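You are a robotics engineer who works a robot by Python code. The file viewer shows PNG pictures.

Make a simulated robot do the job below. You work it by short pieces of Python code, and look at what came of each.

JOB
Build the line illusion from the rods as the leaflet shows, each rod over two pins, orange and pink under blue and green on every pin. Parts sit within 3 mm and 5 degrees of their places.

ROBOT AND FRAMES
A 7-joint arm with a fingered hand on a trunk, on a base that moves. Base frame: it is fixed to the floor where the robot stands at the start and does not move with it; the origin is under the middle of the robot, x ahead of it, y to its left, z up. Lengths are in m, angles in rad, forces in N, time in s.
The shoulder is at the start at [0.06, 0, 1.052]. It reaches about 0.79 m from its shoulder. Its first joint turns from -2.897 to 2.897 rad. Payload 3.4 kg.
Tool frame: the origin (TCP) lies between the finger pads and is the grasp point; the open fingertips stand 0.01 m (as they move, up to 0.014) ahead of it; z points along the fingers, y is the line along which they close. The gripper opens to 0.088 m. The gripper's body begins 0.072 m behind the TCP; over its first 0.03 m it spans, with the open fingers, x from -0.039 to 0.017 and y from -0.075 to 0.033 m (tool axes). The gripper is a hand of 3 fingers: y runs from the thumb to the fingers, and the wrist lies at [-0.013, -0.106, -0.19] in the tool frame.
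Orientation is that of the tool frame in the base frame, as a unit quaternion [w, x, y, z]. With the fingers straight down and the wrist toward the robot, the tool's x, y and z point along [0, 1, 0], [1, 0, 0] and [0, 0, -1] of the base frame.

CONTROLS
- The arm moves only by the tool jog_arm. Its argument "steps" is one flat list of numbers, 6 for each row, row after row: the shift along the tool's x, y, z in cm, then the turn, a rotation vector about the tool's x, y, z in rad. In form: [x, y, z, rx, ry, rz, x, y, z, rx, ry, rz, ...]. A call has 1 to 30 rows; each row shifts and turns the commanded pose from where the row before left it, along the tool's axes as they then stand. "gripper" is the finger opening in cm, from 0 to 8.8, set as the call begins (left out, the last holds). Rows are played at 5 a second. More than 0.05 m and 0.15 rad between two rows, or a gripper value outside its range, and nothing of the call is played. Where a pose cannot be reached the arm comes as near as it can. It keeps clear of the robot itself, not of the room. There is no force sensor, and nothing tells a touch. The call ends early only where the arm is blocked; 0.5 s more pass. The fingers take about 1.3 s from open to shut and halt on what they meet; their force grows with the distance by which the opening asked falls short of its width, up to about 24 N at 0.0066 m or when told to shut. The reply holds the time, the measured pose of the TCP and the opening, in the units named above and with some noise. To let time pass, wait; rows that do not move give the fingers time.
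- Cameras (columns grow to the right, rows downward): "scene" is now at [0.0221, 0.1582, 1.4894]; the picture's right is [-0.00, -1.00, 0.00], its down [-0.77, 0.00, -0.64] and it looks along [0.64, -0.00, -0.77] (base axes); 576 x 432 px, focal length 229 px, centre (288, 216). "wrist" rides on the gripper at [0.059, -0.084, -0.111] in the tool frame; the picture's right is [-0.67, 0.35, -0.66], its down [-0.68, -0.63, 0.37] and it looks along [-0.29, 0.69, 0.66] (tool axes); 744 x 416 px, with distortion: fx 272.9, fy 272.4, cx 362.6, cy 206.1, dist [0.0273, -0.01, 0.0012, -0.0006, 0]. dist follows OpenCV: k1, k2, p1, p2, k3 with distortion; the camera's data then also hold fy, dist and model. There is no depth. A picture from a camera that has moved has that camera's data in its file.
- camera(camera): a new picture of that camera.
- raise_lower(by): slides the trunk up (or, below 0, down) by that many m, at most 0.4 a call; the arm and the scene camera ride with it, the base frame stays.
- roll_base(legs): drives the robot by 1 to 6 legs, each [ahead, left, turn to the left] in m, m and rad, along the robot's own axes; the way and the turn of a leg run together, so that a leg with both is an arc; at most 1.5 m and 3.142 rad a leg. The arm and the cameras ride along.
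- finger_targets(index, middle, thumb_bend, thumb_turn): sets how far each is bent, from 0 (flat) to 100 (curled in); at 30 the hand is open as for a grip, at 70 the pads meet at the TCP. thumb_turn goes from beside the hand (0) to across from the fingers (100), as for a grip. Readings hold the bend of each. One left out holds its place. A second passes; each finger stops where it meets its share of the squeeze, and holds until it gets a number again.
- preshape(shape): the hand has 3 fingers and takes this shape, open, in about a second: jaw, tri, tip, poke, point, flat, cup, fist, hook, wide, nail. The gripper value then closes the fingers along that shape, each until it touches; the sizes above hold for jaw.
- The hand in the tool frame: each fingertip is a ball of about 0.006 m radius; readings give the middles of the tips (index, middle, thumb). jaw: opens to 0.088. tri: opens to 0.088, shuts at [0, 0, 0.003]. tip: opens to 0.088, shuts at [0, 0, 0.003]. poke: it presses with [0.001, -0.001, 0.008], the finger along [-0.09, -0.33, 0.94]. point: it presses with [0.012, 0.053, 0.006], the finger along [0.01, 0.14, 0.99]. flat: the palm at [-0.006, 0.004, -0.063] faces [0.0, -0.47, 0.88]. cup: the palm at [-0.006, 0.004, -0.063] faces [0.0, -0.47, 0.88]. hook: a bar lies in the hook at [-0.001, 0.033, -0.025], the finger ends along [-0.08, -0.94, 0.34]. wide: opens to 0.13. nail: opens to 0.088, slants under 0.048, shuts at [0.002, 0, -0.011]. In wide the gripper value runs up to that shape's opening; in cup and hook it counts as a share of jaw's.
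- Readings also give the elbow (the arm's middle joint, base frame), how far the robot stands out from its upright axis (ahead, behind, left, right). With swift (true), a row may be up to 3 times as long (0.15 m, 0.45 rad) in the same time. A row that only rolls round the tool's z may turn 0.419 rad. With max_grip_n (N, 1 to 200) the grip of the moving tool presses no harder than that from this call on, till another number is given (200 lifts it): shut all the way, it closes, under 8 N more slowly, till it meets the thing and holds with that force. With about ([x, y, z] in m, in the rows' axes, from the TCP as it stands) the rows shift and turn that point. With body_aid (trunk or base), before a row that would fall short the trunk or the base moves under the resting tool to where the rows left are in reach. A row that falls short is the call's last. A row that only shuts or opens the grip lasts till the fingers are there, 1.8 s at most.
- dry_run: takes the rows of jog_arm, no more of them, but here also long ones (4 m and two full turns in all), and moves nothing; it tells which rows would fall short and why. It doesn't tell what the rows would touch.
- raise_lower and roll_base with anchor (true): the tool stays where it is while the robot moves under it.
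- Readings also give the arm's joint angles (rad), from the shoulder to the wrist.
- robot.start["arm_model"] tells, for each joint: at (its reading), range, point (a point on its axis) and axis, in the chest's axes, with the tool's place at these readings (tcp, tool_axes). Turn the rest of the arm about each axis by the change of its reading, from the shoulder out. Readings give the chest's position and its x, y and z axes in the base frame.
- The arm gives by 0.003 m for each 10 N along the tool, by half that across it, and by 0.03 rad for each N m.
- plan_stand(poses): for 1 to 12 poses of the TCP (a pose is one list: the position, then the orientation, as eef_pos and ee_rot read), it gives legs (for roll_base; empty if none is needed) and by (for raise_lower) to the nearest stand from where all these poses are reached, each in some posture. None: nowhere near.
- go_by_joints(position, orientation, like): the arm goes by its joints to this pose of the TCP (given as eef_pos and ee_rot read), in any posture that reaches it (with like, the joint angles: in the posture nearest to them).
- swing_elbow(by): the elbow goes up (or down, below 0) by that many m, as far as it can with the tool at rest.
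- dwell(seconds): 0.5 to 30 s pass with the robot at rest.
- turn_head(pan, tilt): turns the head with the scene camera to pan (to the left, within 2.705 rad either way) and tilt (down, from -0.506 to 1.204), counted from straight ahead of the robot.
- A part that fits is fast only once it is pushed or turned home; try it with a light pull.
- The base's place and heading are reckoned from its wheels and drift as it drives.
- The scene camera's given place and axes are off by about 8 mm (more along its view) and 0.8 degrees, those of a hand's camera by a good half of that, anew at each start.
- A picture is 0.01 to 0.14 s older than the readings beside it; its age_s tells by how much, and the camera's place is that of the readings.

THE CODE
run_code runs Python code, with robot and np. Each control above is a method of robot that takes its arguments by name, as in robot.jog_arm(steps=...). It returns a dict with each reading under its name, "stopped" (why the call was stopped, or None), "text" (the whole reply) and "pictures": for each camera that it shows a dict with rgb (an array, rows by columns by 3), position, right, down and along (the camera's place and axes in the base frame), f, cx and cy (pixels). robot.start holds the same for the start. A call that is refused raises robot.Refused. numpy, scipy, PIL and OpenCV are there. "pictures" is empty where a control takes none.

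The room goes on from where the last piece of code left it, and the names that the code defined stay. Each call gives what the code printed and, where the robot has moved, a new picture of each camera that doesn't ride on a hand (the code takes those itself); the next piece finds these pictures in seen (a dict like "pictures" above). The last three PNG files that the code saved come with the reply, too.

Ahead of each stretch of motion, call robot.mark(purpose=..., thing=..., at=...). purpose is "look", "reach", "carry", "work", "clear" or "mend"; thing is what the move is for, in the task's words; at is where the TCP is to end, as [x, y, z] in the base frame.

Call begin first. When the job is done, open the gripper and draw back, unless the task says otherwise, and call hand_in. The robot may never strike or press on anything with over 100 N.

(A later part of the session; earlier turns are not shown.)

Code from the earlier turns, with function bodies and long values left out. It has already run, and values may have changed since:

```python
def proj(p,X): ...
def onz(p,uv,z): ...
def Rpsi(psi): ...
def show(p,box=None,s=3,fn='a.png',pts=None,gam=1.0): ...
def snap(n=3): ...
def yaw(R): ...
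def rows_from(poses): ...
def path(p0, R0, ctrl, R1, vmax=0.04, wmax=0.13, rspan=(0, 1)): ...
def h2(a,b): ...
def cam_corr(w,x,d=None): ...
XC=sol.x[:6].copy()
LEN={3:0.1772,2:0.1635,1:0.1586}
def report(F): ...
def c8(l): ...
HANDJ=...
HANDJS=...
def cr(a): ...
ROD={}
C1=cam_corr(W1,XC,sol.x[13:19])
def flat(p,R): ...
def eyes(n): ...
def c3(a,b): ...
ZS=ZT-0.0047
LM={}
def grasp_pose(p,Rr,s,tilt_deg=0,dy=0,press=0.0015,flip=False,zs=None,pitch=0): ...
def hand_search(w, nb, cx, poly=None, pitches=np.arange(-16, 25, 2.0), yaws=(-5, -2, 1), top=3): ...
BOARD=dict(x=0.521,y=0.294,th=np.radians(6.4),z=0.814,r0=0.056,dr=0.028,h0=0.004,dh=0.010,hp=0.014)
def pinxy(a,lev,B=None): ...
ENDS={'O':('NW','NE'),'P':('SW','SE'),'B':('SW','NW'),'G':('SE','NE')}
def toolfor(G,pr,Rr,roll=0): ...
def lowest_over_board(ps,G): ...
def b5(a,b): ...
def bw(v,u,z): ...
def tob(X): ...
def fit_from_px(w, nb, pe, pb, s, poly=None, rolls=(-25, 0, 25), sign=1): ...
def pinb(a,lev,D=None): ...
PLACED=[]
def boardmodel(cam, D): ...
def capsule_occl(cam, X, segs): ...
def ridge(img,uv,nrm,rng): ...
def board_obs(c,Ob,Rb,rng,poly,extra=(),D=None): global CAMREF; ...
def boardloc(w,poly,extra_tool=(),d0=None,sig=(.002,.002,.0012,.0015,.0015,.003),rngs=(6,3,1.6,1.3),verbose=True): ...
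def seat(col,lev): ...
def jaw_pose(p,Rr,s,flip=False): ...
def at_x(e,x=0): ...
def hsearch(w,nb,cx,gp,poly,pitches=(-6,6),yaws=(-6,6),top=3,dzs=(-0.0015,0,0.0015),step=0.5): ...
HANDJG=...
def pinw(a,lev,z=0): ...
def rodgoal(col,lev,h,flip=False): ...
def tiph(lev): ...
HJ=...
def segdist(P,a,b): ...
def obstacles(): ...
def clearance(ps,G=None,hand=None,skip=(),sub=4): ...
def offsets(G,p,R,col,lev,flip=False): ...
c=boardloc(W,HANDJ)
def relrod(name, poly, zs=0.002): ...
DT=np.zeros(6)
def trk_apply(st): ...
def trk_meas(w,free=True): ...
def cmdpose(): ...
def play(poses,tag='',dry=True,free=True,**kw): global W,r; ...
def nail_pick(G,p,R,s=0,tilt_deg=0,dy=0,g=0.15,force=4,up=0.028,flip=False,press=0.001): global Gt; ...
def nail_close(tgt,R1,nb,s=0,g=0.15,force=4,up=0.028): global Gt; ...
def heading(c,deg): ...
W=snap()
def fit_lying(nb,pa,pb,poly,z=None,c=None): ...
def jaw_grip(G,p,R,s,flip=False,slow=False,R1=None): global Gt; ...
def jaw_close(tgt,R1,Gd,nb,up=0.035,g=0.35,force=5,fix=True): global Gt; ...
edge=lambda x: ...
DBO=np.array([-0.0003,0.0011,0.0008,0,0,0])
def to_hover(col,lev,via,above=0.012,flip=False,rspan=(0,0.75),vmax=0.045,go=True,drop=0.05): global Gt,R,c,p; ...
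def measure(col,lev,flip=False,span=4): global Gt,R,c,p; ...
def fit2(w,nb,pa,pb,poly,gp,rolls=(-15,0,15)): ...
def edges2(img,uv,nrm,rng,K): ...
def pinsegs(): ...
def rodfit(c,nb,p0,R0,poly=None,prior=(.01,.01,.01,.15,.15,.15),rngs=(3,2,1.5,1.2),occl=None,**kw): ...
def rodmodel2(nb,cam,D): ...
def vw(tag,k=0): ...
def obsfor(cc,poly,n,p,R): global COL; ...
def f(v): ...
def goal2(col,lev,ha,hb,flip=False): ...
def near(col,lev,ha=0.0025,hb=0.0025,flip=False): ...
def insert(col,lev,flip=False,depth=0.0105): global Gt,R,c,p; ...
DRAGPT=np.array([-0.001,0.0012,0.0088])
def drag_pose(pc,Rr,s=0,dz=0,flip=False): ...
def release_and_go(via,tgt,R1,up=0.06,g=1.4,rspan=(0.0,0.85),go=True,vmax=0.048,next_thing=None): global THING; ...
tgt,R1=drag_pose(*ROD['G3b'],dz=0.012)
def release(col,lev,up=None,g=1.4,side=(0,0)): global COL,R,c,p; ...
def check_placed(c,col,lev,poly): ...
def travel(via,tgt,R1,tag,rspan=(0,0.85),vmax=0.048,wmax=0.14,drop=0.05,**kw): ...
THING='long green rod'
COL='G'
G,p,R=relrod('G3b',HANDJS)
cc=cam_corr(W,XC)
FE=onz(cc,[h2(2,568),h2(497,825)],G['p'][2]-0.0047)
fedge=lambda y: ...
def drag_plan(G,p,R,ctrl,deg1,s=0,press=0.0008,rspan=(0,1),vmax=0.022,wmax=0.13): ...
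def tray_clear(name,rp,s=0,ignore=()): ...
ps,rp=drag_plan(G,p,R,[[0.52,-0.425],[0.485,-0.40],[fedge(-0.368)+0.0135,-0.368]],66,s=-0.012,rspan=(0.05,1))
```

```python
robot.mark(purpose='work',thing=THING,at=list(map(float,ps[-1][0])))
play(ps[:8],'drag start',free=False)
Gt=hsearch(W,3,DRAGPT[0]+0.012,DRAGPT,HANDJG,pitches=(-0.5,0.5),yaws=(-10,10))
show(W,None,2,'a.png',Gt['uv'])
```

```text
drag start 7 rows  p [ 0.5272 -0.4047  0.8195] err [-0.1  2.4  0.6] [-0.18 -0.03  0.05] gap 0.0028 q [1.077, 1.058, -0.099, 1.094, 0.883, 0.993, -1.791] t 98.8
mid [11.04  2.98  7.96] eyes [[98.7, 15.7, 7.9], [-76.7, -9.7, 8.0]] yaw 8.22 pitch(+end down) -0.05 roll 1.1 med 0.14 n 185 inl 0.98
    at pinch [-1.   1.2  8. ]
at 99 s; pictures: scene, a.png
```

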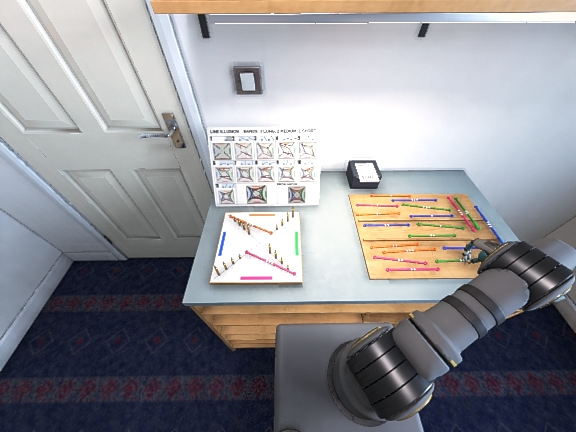

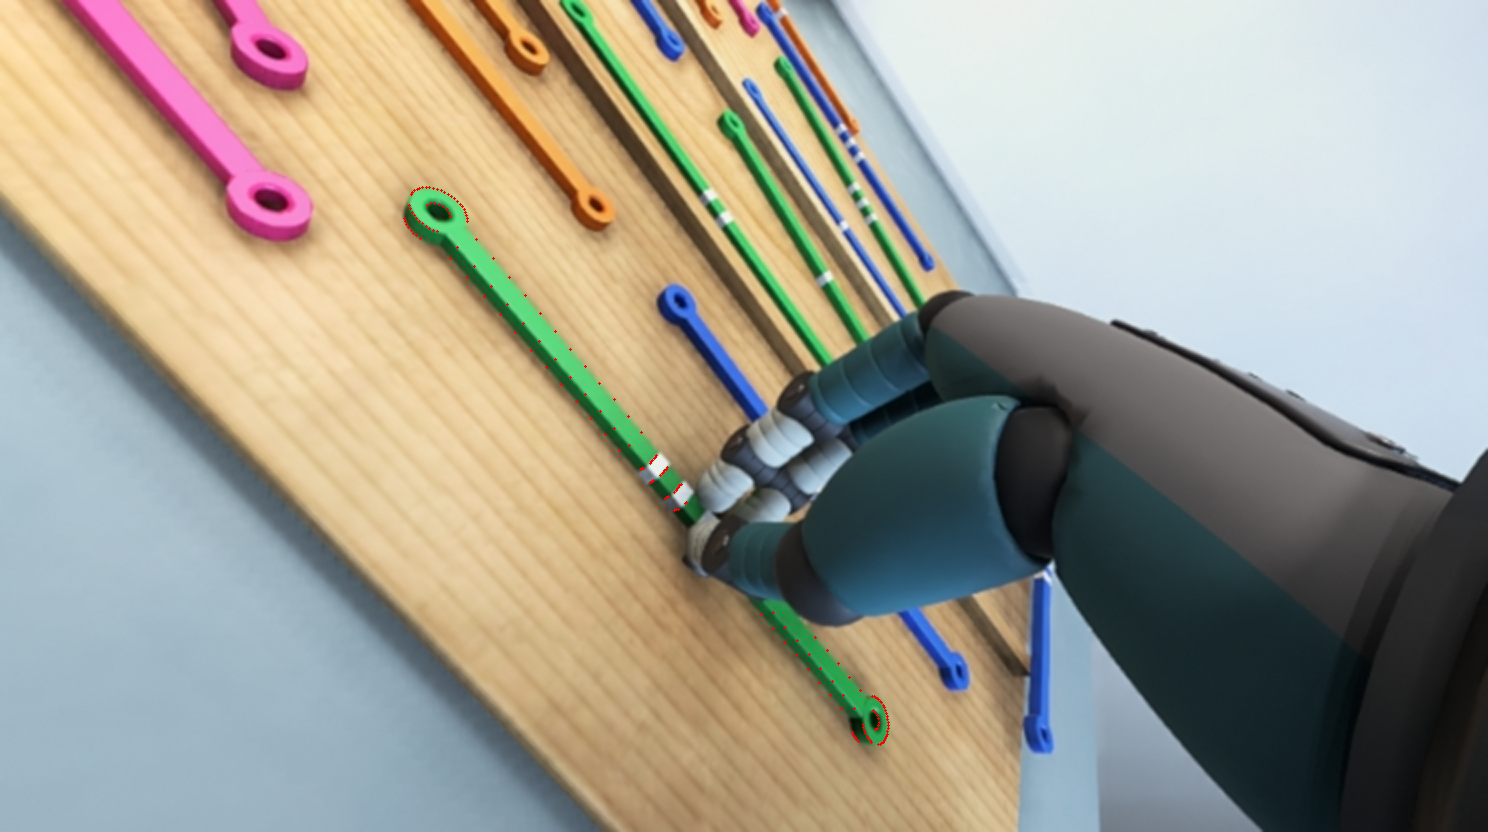

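```python
import inspect
names='snap show h2 onz proj ray cam_corr truetool tcam Rpsi yaw heading rodframe flat eyes path rows_from play cmdpose trk_meas travel relrod fit_lying rodfit hsearch fit2 report at_x drag_pose drag_plan tray_clear jaw_pose jaw_grip jaw_close boardloc pinw tiph rodgoal goal2 toolfor clearance offsets to_hover measure near insert release check_placed seat edge fedge tob bw'.split()
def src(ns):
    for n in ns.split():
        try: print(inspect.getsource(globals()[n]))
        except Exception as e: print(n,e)
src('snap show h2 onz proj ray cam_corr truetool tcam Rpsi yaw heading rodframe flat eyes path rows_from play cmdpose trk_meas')
```

```text
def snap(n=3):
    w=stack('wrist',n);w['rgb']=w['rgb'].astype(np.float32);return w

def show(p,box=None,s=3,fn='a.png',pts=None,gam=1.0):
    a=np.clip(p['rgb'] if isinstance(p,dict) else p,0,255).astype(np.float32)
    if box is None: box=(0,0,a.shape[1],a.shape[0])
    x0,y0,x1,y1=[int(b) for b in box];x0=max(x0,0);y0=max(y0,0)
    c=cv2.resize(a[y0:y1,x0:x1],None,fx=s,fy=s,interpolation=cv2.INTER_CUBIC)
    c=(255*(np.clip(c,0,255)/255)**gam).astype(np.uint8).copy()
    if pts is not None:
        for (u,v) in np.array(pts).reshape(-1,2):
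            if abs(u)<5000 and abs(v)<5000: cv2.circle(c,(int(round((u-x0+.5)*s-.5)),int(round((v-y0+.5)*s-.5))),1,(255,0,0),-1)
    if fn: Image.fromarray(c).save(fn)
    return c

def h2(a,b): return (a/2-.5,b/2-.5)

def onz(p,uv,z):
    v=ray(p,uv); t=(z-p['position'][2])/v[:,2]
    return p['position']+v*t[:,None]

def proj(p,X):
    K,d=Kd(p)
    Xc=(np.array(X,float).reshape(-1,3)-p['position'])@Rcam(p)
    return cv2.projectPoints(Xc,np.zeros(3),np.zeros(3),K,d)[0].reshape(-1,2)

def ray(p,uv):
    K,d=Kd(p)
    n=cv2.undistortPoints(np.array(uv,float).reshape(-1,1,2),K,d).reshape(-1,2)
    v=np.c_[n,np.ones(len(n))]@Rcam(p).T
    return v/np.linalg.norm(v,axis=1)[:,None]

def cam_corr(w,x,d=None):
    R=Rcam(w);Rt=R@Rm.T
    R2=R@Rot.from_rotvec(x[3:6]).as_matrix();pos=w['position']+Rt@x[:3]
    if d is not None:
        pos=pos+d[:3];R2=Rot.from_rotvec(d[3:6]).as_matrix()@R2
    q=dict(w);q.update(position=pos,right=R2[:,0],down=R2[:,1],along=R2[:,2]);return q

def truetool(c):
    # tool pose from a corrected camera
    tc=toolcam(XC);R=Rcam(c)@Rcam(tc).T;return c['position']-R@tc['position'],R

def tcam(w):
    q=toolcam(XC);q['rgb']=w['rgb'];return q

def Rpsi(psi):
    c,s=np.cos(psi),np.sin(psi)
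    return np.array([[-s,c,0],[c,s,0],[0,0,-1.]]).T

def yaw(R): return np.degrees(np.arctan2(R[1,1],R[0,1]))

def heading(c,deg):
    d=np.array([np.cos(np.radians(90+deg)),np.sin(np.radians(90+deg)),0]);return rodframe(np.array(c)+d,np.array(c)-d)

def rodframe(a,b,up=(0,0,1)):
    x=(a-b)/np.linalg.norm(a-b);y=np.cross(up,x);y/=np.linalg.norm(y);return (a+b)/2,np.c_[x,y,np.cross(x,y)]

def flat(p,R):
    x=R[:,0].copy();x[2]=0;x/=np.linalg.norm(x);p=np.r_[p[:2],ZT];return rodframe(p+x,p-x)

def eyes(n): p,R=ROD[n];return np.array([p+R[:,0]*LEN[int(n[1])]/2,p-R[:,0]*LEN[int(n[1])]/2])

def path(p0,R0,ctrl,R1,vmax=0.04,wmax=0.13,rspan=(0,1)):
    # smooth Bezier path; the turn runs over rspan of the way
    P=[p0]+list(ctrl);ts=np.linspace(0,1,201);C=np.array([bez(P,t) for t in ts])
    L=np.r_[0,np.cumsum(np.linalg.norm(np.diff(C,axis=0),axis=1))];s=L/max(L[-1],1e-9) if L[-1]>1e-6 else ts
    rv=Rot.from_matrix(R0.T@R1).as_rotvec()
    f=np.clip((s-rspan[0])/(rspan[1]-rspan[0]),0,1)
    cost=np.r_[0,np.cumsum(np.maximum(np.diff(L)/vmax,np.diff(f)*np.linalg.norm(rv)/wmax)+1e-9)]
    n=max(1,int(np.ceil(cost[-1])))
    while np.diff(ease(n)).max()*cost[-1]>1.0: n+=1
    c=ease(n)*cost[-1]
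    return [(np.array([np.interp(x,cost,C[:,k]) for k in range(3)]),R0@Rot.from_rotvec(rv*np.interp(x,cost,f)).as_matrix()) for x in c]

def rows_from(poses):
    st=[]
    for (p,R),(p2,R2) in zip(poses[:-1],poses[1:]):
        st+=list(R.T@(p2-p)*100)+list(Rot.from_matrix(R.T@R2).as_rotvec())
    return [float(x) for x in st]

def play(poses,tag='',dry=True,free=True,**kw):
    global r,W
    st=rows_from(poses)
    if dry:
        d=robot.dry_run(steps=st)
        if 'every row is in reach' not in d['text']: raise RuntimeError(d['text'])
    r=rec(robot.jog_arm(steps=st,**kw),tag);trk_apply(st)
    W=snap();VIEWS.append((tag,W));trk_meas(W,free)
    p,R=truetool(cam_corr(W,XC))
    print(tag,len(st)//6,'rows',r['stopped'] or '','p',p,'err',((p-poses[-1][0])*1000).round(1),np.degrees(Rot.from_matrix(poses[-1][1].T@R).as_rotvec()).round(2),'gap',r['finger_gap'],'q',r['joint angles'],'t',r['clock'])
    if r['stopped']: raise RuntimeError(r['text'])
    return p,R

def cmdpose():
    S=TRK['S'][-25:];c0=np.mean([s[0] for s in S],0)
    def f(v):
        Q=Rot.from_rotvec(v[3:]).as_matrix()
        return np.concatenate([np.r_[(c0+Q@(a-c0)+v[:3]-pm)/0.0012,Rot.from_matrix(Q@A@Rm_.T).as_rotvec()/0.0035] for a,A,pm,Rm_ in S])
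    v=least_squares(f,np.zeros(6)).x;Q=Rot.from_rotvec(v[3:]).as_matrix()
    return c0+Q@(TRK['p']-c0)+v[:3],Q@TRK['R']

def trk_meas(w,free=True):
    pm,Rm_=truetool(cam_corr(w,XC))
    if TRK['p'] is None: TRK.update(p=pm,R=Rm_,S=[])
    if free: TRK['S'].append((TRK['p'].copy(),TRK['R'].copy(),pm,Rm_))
at 99 s; pictures: none, as the robot has not moved
```

```python
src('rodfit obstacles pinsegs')
print(HJ)
print(ROD)
print(len(ps))
for q,Rq in ps: print(q.round(4),round(yaw(Rq),1))
```

```text
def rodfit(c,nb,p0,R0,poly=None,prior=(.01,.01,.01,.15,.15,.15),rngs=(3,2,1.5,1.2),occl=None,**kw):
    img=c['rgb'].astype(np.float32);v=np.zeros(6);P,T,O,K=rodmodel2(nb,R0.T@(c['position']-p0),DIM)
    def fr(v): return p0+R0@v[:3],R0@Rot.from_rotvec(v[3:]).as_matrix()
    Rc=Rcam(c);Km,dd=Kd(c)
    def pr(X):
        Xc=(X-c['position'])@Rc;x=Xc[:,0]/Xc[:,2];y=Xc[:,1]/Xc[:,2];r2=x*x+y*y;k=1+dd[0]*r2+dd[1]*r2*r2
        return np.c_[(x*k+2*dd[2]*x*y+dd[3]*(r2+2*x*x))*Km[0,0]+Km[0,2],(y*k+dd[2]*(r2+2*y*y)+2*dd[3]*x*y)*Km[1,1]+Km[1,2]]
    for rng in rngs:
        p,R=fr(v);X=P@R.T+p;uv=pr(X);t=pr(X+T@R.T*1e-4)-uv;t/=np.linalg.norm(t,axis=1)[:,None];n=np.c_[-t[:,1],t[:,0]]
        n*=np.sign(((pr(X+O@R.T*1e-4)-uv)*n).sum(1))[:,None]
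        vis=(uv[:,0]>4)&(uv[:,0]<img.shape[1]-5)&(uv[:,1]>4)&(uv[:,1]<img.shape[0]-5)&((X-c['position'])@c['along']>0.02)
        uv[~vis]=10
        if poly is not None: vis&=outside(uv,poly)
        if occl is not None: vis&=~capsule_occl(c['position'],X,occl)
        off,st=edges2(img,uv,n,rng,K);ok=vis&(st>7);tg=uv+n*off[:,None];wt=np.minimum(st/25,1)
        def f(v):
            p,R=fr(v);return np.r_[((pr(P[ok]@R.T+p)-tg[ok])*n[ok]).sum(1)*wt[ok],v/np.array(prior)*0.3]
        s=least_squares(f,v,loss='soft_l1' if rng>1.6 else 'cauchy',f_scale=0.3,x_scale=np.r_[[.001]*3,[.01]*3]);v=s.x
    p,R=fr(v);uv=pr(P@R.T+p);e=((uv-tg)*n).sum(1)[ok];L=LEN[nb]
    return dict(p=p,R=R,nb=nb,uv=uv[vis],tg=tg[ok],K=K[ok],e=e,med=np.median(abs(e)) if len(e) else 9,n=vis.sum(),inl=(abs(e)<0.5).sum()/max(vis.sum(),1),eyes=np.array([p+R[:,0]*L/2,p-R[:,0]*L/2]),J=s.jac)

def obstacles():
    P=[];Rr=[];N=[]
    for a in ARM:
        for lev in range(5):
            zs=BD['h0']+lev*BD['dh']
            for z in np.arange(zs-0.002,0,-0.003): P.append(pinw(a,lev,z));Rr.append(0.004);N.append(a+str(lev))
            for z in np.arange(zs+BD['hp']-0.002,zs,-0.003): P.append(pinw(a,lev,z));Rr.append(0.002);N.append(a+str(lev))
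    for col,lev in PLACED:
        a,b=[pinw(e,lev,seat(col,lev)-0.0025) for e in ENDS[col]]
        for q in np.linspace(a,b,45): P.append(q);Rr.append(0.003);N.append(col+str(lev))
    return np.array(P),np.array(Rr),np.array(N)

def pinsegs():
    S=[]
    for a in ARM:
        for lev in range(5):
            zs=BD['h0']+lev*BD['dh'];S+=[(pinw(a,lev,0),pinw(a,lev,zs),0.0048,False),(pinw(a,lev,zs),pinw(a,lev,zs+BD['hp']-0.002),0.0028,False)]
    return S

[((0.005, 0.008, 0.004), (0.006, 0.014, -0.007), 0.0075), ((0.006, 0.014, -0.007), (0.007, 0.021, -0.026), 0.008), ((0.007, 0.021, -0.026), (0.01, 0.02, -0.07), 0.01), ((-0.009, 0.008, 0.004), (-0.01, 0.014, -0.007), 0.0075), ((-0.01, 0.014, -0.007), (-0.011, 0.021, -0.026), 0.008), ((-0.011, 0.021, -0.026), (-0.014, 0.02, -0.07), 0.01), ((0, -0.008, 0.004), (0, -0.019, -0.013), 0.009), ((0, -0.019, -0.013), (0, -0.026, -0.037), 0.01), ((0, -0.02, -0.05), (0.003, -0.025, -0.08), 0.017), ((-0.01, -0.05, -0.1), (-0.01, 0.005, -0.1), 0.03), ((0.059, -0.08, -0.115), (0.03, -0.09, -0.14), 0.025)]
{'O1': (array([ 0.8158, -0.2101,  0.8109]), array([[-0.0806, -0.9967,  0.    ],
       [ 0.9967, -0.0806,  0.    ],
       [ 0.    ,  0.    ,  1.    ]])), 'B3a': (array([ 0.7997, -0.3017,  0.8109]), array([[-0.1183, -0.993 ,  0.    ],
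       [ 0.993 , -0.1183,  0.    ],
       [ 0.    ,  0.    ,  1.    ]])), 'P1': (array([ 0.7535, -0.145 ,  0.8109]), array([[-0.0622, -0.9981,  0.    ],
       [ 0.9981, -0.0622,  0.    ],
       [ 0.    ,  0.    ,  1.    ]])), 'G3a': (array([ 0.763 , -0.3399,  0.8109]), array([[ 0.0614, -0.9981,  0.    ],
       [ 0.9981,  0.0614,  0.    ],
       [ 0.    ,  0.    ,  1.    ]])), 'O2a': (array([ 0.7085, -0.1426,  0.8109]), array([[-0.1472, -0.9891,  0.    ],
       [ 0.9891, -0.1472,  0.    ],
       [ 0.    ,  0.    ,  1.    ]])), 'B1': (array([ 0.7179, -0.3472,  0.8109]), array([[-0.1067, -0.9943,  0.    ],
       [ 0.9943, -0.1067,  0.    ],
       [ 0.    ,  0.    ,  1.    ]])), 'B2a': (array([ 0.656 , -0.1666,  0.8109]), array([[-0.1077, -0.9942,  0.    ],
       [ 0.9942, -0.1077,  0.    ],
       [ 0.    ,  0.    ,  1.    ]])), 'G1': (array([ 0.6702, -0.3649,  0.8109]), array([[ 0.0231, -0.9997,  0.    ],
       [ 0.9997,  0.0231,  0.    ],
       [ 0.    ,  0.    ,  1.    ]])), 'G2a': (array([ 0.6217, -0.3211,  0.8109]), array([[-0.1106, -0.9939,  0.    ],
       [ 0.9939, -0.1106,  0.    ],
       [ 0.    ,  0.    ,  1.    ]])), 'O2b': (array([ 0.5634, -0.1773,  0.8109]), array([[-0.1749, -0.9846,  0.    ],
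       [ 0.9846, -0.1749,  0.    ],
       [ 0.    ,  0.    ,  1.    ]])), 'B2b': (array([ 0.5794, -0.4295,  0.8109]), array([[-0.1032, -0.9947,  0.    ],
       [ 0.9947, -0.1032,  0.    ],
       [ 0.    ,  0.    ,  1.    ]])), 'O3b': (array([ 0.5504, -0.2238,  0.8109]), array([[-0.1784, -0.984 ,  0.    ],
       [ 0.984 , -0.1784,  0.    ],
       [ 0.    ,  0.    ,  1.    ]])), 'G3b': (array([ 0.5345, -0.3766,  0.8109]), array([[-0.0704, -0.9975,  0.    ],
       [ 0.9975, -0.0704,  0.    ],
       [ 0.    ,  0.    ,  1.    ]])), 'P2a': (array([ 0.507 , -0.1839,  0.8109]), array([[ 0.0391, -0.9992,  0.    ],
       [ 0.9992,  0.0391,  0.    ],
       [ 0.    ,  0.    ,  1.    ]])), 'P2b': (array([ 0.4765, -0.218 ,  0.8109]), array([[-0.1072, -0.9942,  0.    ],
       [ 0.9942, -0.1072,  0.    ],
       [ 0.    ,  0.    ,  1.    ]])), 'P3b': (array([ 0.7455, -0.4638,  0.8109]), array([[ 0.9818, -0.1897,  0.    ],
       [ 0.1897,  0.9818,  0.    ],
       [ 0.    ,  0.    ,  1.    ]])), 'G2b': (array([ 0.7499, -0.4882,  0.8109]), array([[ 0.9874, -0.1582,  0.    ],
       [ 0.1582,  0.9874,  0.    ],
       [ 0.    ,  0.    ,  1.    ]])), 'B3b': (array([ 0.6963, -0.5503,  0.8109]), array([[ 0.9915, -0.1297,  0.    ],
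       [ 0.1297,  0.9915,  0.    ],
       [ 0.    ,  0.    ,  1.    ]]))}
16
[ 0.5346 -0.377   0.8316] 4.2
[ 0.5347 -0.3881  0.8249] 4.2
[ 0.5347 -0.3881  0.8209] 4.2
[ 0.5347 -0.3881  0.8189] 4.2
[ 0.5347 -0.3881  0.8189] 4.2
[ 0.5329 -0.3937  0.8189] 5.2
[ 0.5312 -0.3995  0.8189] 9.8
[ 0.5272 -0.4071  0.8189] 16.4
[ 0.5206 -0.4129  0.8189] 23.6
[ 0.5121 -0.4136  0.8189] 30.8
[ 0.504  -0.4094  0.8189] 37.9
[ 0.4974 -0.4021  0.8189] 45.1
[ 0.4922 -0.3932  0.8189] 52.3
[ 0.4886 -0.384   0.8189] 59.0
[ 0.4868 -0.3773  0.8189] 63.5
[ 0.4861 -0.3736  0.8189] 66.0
at 99 s; pictures: none, as the robot has not moved
```

```python
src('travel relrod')
W=snap();show(W,None,2,'a.png')
S=robot.camera(camera='scene')['pictures']['scene'];show(S,None,2,'b.png')
report(Gt);print(cmdpose())
```

```text
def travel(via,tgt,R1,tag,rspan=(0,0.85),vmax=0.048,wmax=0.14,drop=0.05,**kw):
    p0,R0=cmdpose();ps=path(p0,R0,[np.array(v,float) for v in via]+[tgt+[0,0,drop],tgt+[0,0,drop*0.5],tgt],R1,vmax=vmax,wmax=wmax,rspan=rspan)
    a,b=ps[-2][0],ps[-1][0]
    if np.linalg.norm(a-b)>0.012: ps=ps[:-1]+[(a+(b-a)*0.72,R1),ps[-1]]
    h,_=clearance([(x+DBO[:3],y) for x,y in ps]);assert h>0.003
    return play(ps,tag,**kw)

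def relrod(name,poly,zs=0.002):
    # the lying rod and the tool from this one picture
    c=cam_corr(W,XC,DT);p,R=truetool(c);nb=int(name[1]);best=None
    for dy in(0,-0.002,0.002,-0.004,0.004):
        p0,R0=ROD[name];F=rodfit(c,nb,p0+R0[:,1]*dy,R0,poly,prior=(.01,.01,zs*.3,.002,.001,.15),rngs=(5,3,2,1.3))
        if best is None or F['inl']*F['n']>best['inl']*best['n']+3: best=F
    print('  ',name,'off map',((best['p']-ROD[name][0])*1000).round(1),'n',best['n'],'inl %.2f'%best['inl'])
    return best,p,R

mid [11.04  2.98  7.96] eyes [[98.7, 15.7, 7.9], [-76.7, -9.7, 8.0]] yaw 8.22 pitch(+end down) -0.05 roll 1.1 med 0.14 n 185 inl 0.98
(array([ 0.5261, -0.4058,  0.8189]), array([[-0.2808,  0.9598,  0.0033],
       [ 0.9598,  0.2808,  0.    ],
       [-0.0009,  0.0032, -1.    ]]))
at 99 s; pictures: a.png, b.png
```

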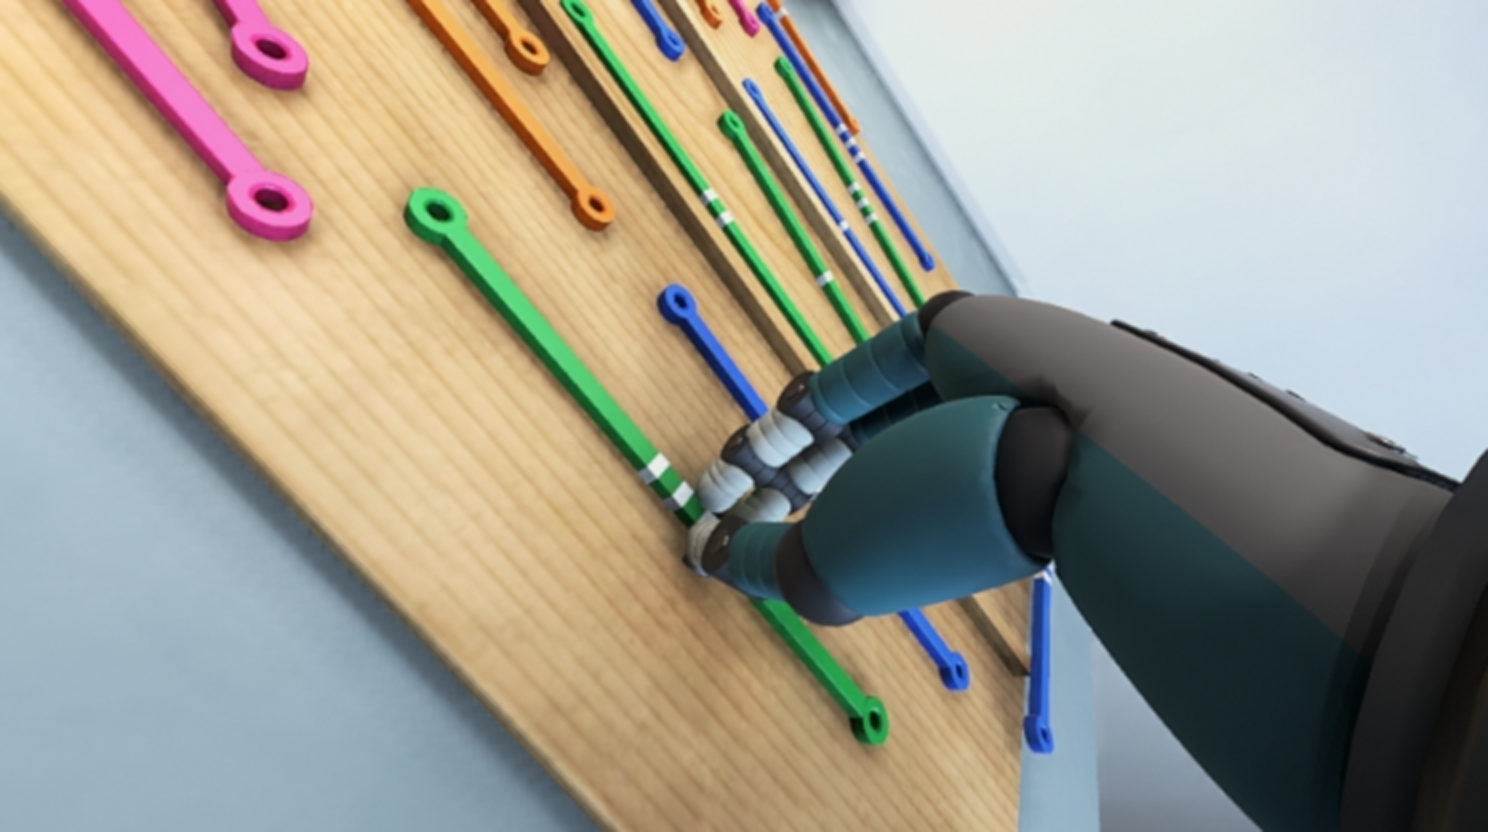

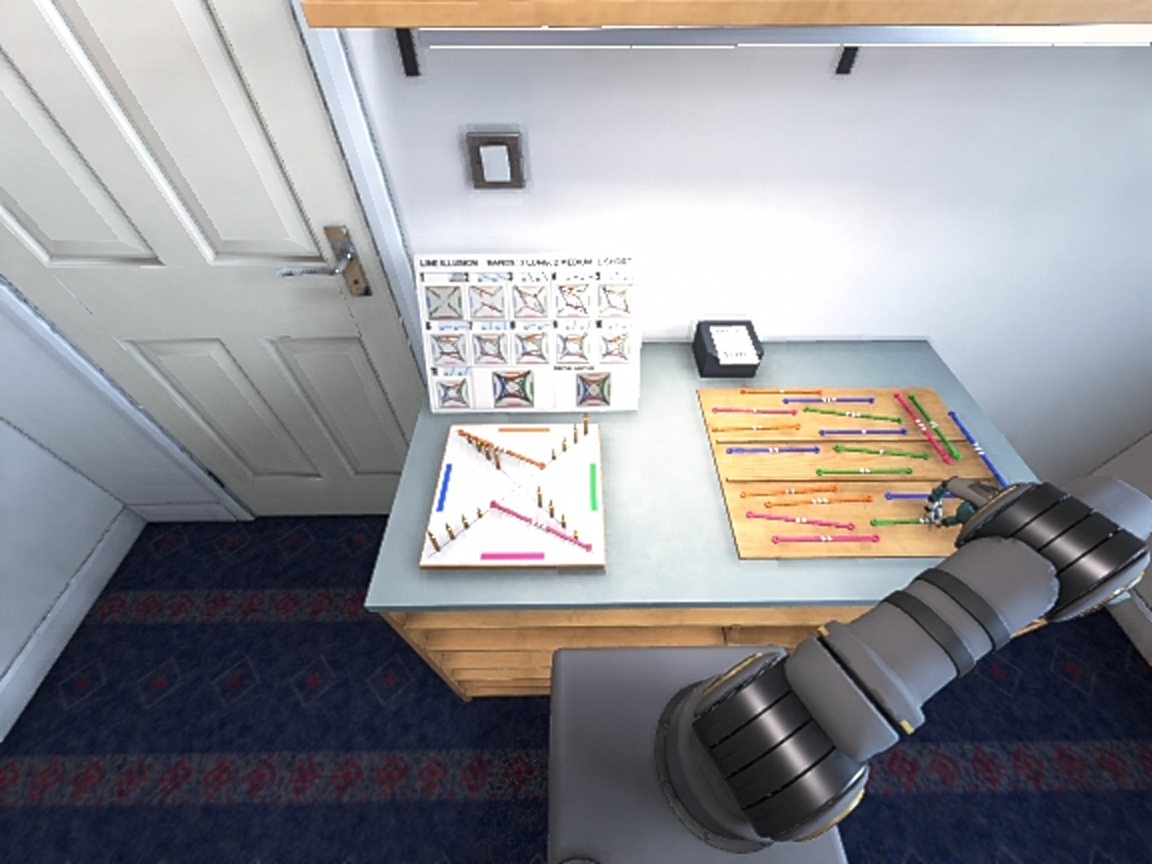

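```python
PSG=ps
robot.mark(purpose='work',thing=THING,at=list(map(float,ps[-1][0])))
p,R=play(PSG[7:11],'drag2',free=False)
Gt=hsearch(W,3,0.011,np.array([0,0.0013,0.008]),HANDJS,pitches=(-1,1),yaws=(2,26))
show(W,None,2,'a.png',pts=Gt['uv'])
print(R@Gt['p']+p)
```

```text
drag2 3 rows  p [ 0.5032 -0.4099  0.8211] err [-0.8 -0.6  2.2] [-0.32 -0.31 -0.07] gap 0.0022 q [1.136, 1.213, -0.086, 0.799, 0.749, 1.325, -1.981] t 100.0
mid [10.64  4.5   9.17] eyes [[95.2, 30.9, 8.7], [-73.9, -21.9, 9.6]] yaw 17.34 pitch(+end down) -0.29 roll 1.3 med 0.14 n 194 inl 0.94
    at pinch [0.  1.2 9.2]
[ 0.5002 -0.3988  0.8119]
at 100 s; pictures: scene, a.png
```

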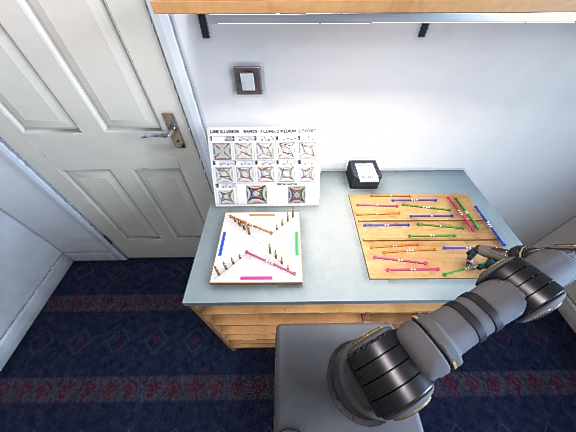

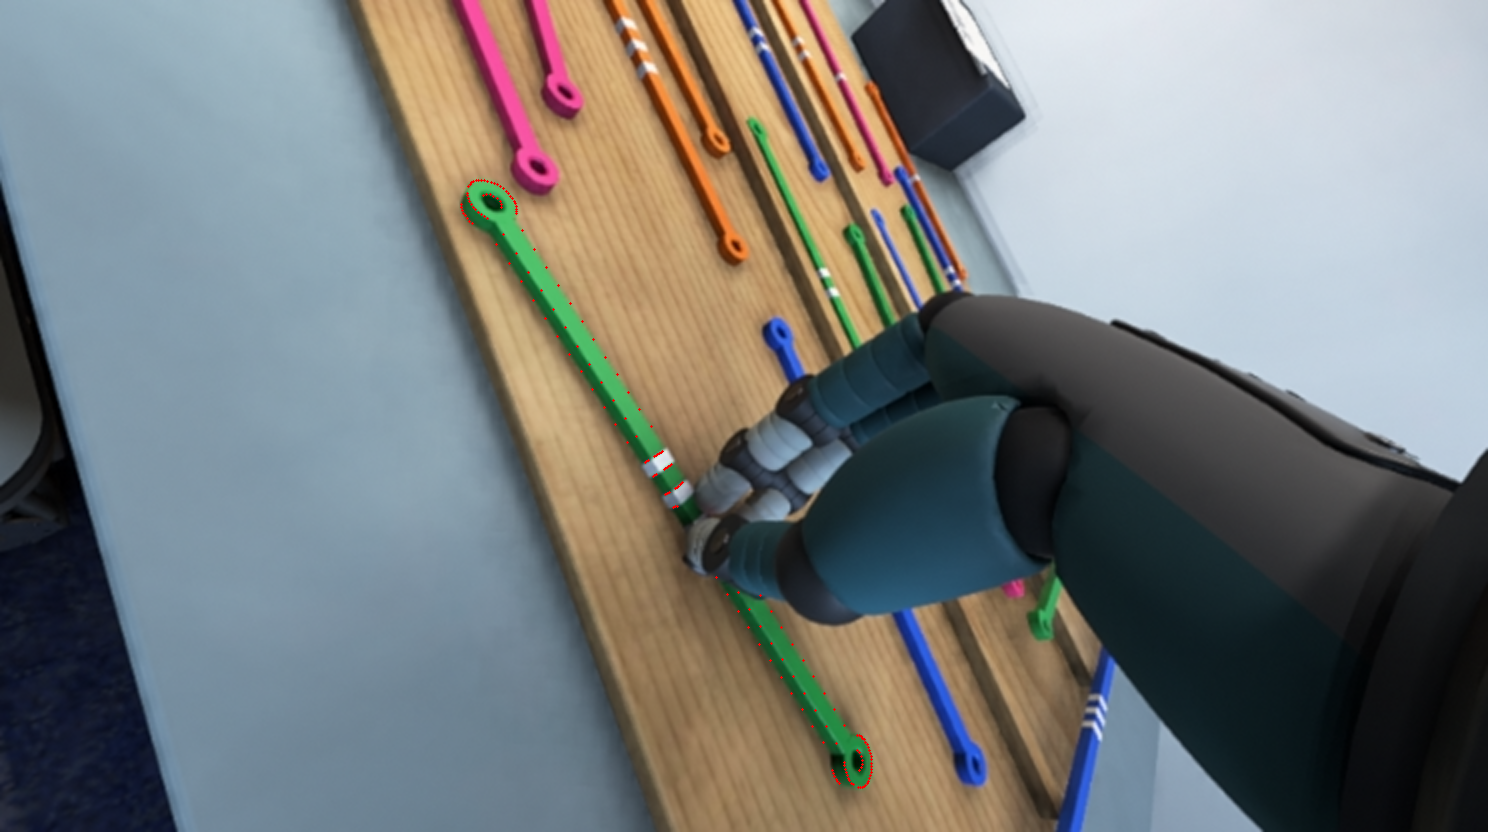

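```python
def edgein(q): return (q[0]-fedge(q[1]))*np.cos(np.radians(6.2))
p0,R0=cmdpose();print(p0,p,yaw(R0))
# tracked command: continue from the last commanded pose of the plan
p0,R0=PSG[10]
th=np.radians(20.6);ax=np.array([-np.sin(th),np.cos(th),0]);la=np.array([np.cos(th),np.sin(th),0])
q1=p0+ax*0.012+[0,0,-0.0008];q2=p0+ax*0.022-la*0.005+[0,0,-0.0008];q3=p0+ax*0.025-la*0.015+[0,0,-0.0008]
ps=[(p0,R0),(q1,Rpsi(np.radians(38.5))),(q2,Rpsi(np.radians(40))),(q3,Rpsi(np.radians(44)))]
print([edgein(q) for q,_ in ps])
p,R=play(ps,'drag3',free=False)
Gt=hsearch(W,3,0.011,np.array([0,0.0013,0.0085]),HANDJS,pitches=(-1,1),yaws=(2,26))
show(W,None,2,'a.png',pts=Gt['uv'])
cc=R@Gt['p']+p;print(cc,edgein(cc),edgein(p),yaw(R))
```

```text
[ 0.5028 -0.408   0.8189] [ 0.5032 -0.4099  0.8211] 37.838262365827156
[np.float64(0.036280893119999214), np.float64(0.03328867696073685), np.float64(0.02595349082033283), np.float64(0.015522091431813153)]
drag3 3 rows  p [ 0.4798 -0.3911  0.8198] err [-1.3  0.1  1.7] [-0.04 -0.21  0.24] gap 0.0042 q [1.145, 1.119, -0.075, 0.977, 0.717, 1.318, -2.117] t 101.2
mid [10.1   5.1   7.69] eyes [[95.0, 30.4, 7.1], [-74.8, -20.2, 8.3]] yaw 16.58 pitch(+end down) -0.39 roll 1.4 med 0.15 n 193 inl 0.92
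    at pinch [0.  2.1 7.8]
[ 0.4765 -0.3803  0.8121] 0.012105704239306176 0.014200633957907376 43.760712156484196
at 101 s; pictures: scene, a.png
```

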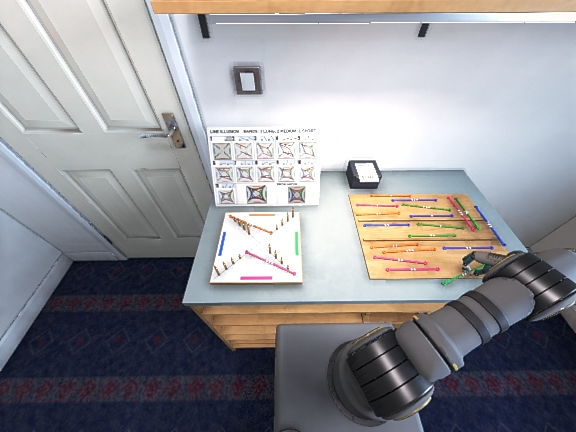

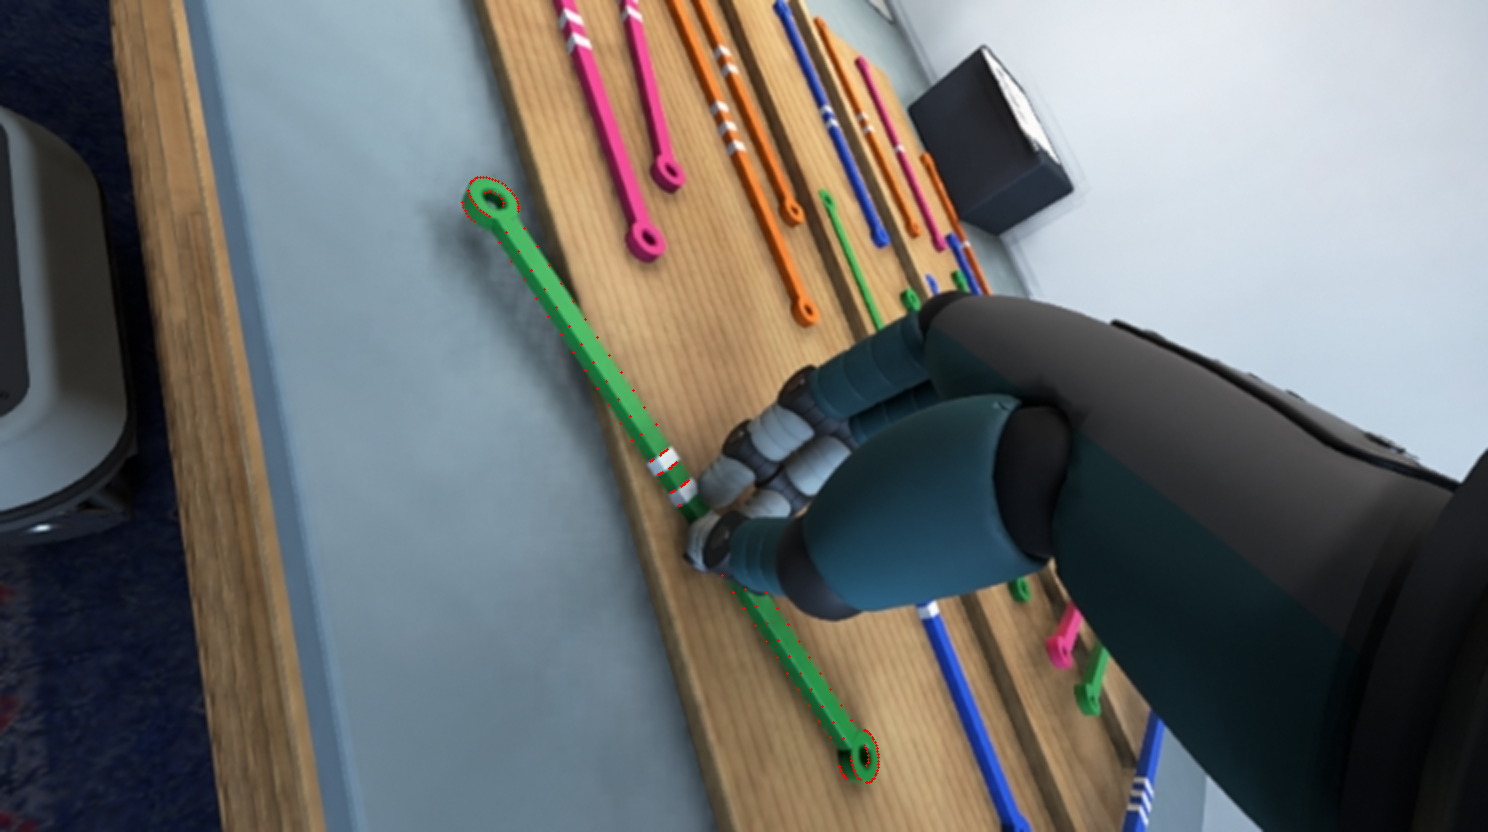

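```python
p0,R0=ps[-1]
def axv(d): t=np.radians(d);return np.array([-np.sin(t),np.cos(t),0])
E=p0+axv(27.2)*0.045
ps=[(p0,R0)]
for thd,a,ps_ in[(31,0.045,47),(39,0.045,54),(47,0.044,61),(55,0.041,67),(60,0.037,71)]:
    ps.append((E-axv(thd)*a+[0,0,0.0003],Rpsi(np.radians(ps_))))
for q,Rq in ps: print(q.round(4),round(edgein(q)*1000,1))
print(robot.dry_run(steps=rows_from(ps))['text'])
```

```text
[ 0.4811 -0.3912  0.8181] 15.5
[ 0.4837 -0.3898  0.8184] 18.3
[ 0.4889 -0.3862  0.8184] 23.8
[ 0.4927 -0.3812  0.8184] 28.1
[ 0.4941 -0.3747  0.8184] 30.2
[ 0.4926 -0.3697  0.8184] 29.2
every row is in reach
fingertips at the last pose, as now bent (base frame): [[0.491, -0.359, 0.816], [0.503, -0.366, 0.816], [0.491, -0.374, 0.817]]
at 101 s; pictures: scene
```

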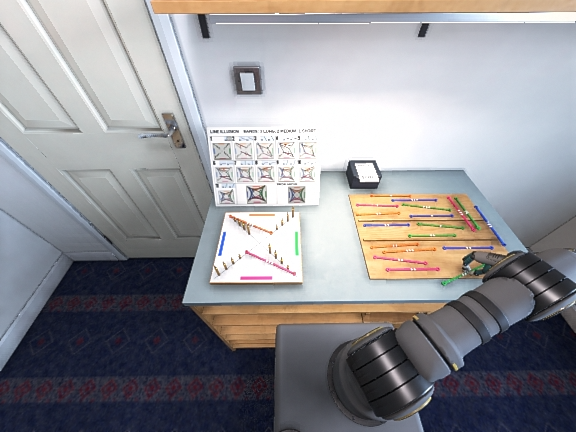

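```python
p,R=play(ps,'drag4',free=False)
Gt=hsearch(W,3,0.010,np.array([0,0.0013,0.0085]),HANDJS,pitches=(-1,1),yaws=(2,30))
show(W,None,2,'a.png',pts=Gt['uv'])
cc=R@Gt['p']+p;x=R@Gt['R'][:,0];print(cc,edgein(cc),edgein(p),yaw(R),np.degrees(np.arctan2(x[1],x[0]))-90)
```

```text
drag4 5 rows  p [ 0.4915 -0.3718  0.8193] err [-1.1 -2.1  0.9] [-0.03 -0.27  0.  ] gap 0.0013 q [1.08, 1.333, -0.058, 0.569, 0.557, 1.658, -2.299] t 102.9
mid [8.15 5.19 9.14] eyes [[85.6, 48.1, 8.7], [-69.4, -37.7, 9.6]] yaw 28.99 pitch(+end down) -0.28 roll 2.0 med 0.13 n 158 inl 0.97
    at pinch [0.  0.7 9.2]
[ 0.4855 -0.3643  0.8101] 0.022769020735230117 0.027894501834477288 70.9989997477481 42.00914819150762
at 103 s; pictures: scene, a.png
```

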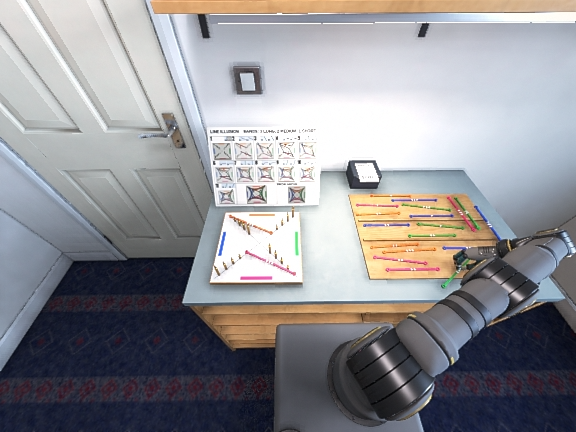

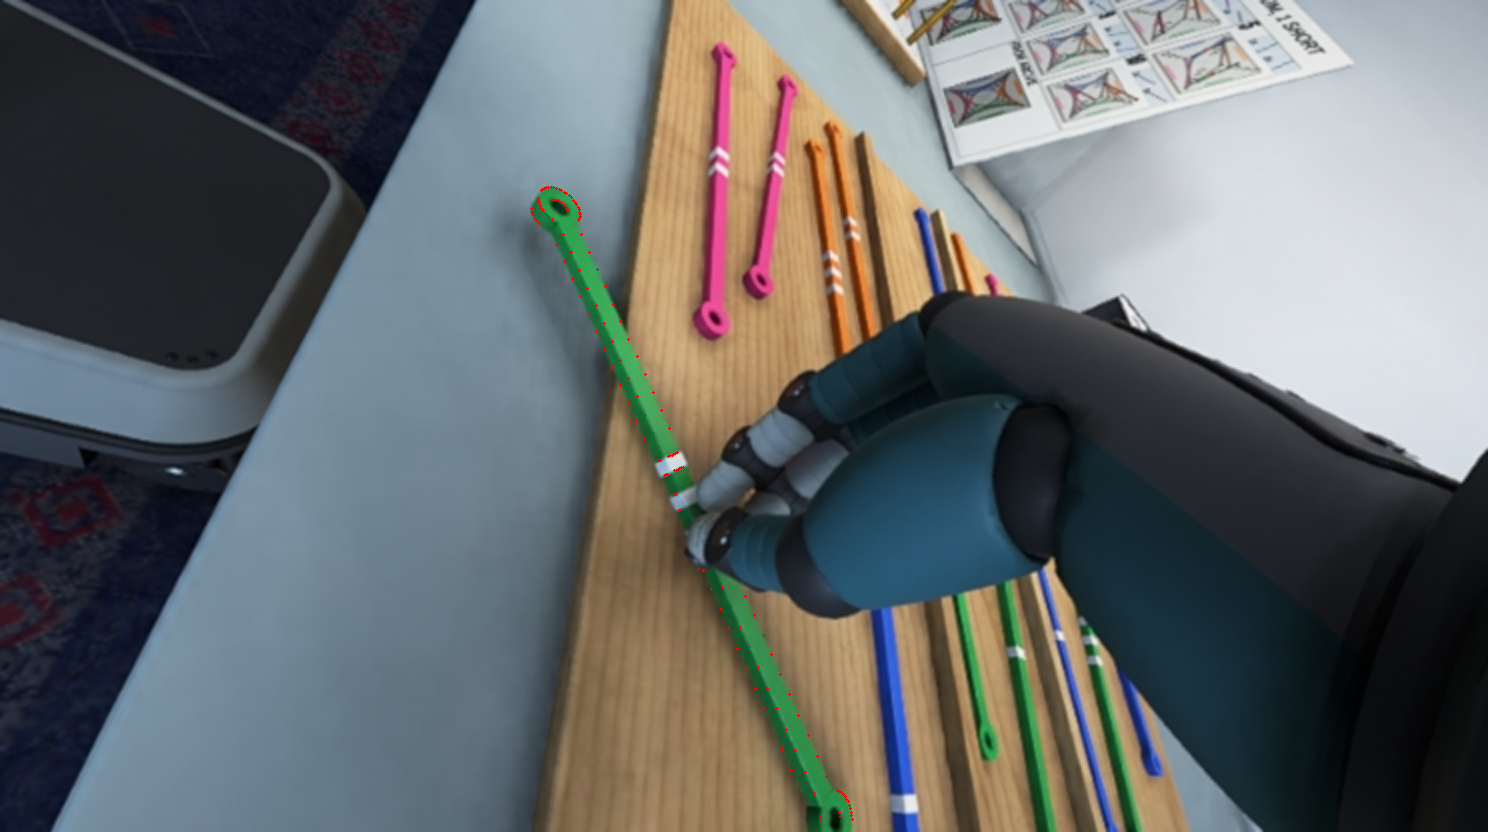

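```python
p0,R0=ps[-1]
def lav(d): t=np.radians(d);return np.array([np.cos(t),np.sin(t),0])
q1=p0-lav(44)*0.004;q2=q1-lav(48)*0.008;q3=q2-lav(52)*0.005
ps=[(p0,R0),(q1,Rpsi(np.radians(71))),(q2,Rpsi(np.radians(70.5))),(q3,Rpsi(np.radians(70)))]
p,R=play(ps,'drag5',free=False)
Gt=hsearch(W,3,0.009,np.array([0,0.0013,0.0085]),HANDJS,pitches=(-1,1),yaws=(10,32))
show(W,None,2,'a.png',pts=Gt['uv'])
cc=R@Gt['p']+p;x=R@Gt['R'][:,0];print(cc,edgein(cc),edgein(p),yaw(R),np.degrees(np.arctan2(x[1],x[0]))-90)
```

```text
drag5 3 rows  p [ 0.4811 -0.3823  0.8189] err [-0.2  0.1  0.5] [-0.23 -0.25  0.07] gap 0.0027 q [1.112, 1.367, -0.058, 0.511, 0.557, 1.689, -2.297] t 104.1
mid [8.21 5.8  9.09] eyes [[89.5, 41.1, 8.7], [-73.0, -29.5, 9.4]] yaw 23.51 pitch(+end down) -0.22 roll 1.7 med 0.13 n 186 inl 0.98
    at pinch [0.  2.2 9.1]
[ 0.4754 -0.374   0.8098] 0.011697259048933916 0.01644887889469892 69.9305192902278 46.4165179701742
at 104 s; pictures: scene, a.png
```

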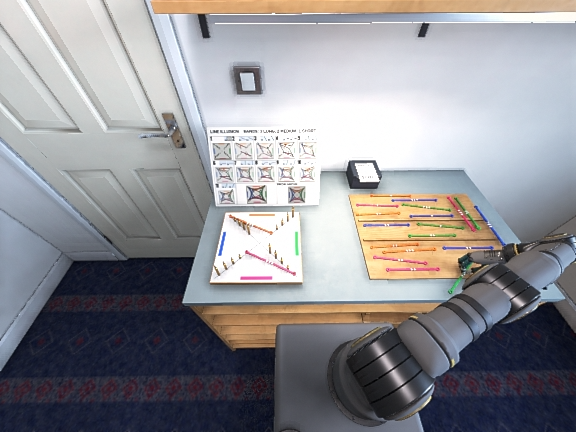

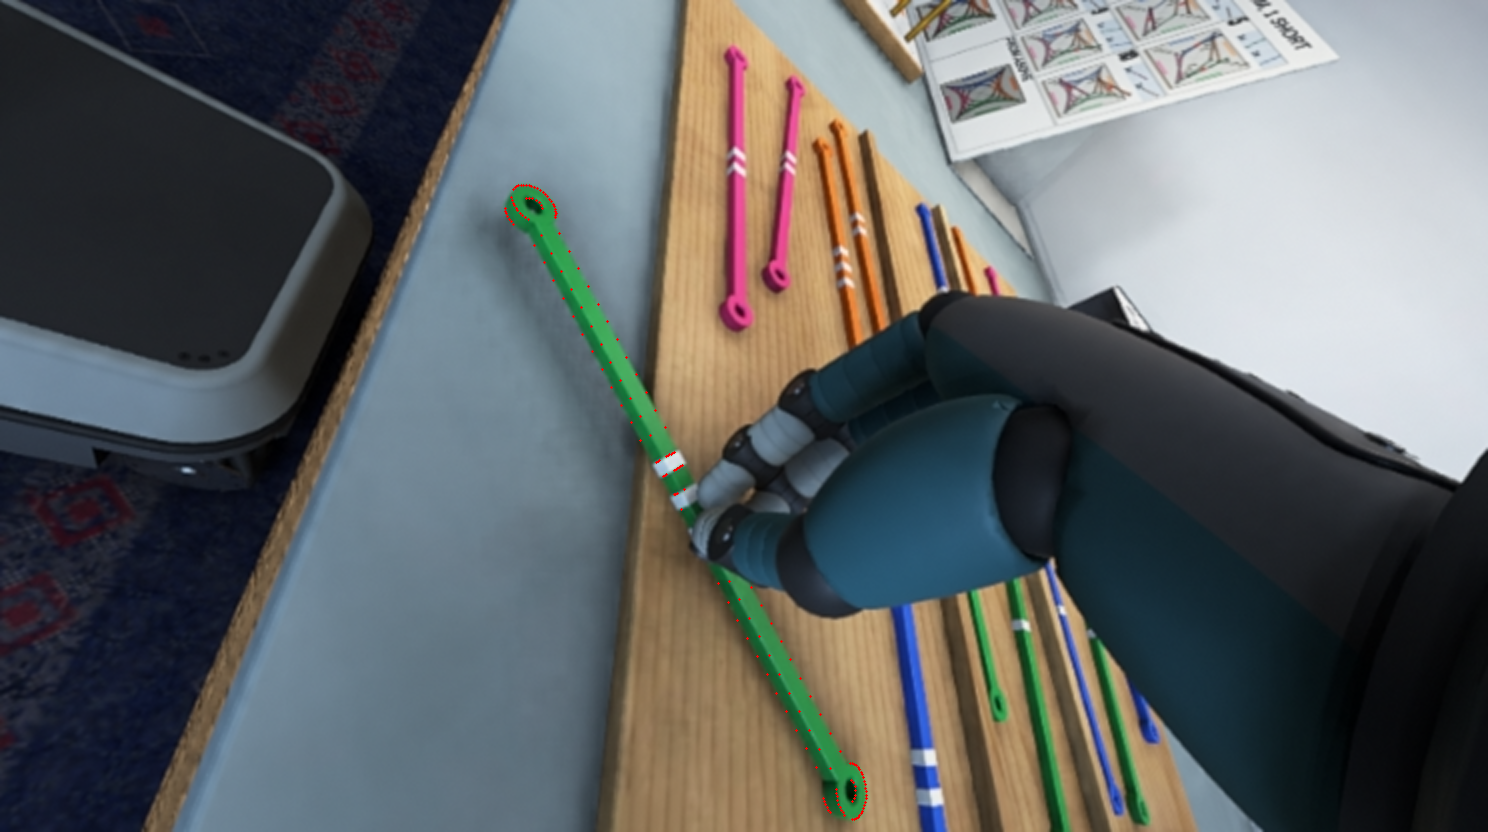

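```python
c=cam_corr(W,XC,DT);zs=cc[2]-0.0047
ys=np.linspace(-0.45,-0.2,40);X=np.c_[fedge(ys),ys,np.full(40,zs)]
show(W,(230,120,430,400),4,'a.png',pts=proj(c,X))
print(Gt['p'],Gt['eyes']@R.T+p)
```

```text
[0.0082 0.0058 0.0091] [[ 0.4112 -0.3129  0.8099]
 [ 0.5396 -0.4351  0.8097]]
at 104 s; pictures: a.png
```

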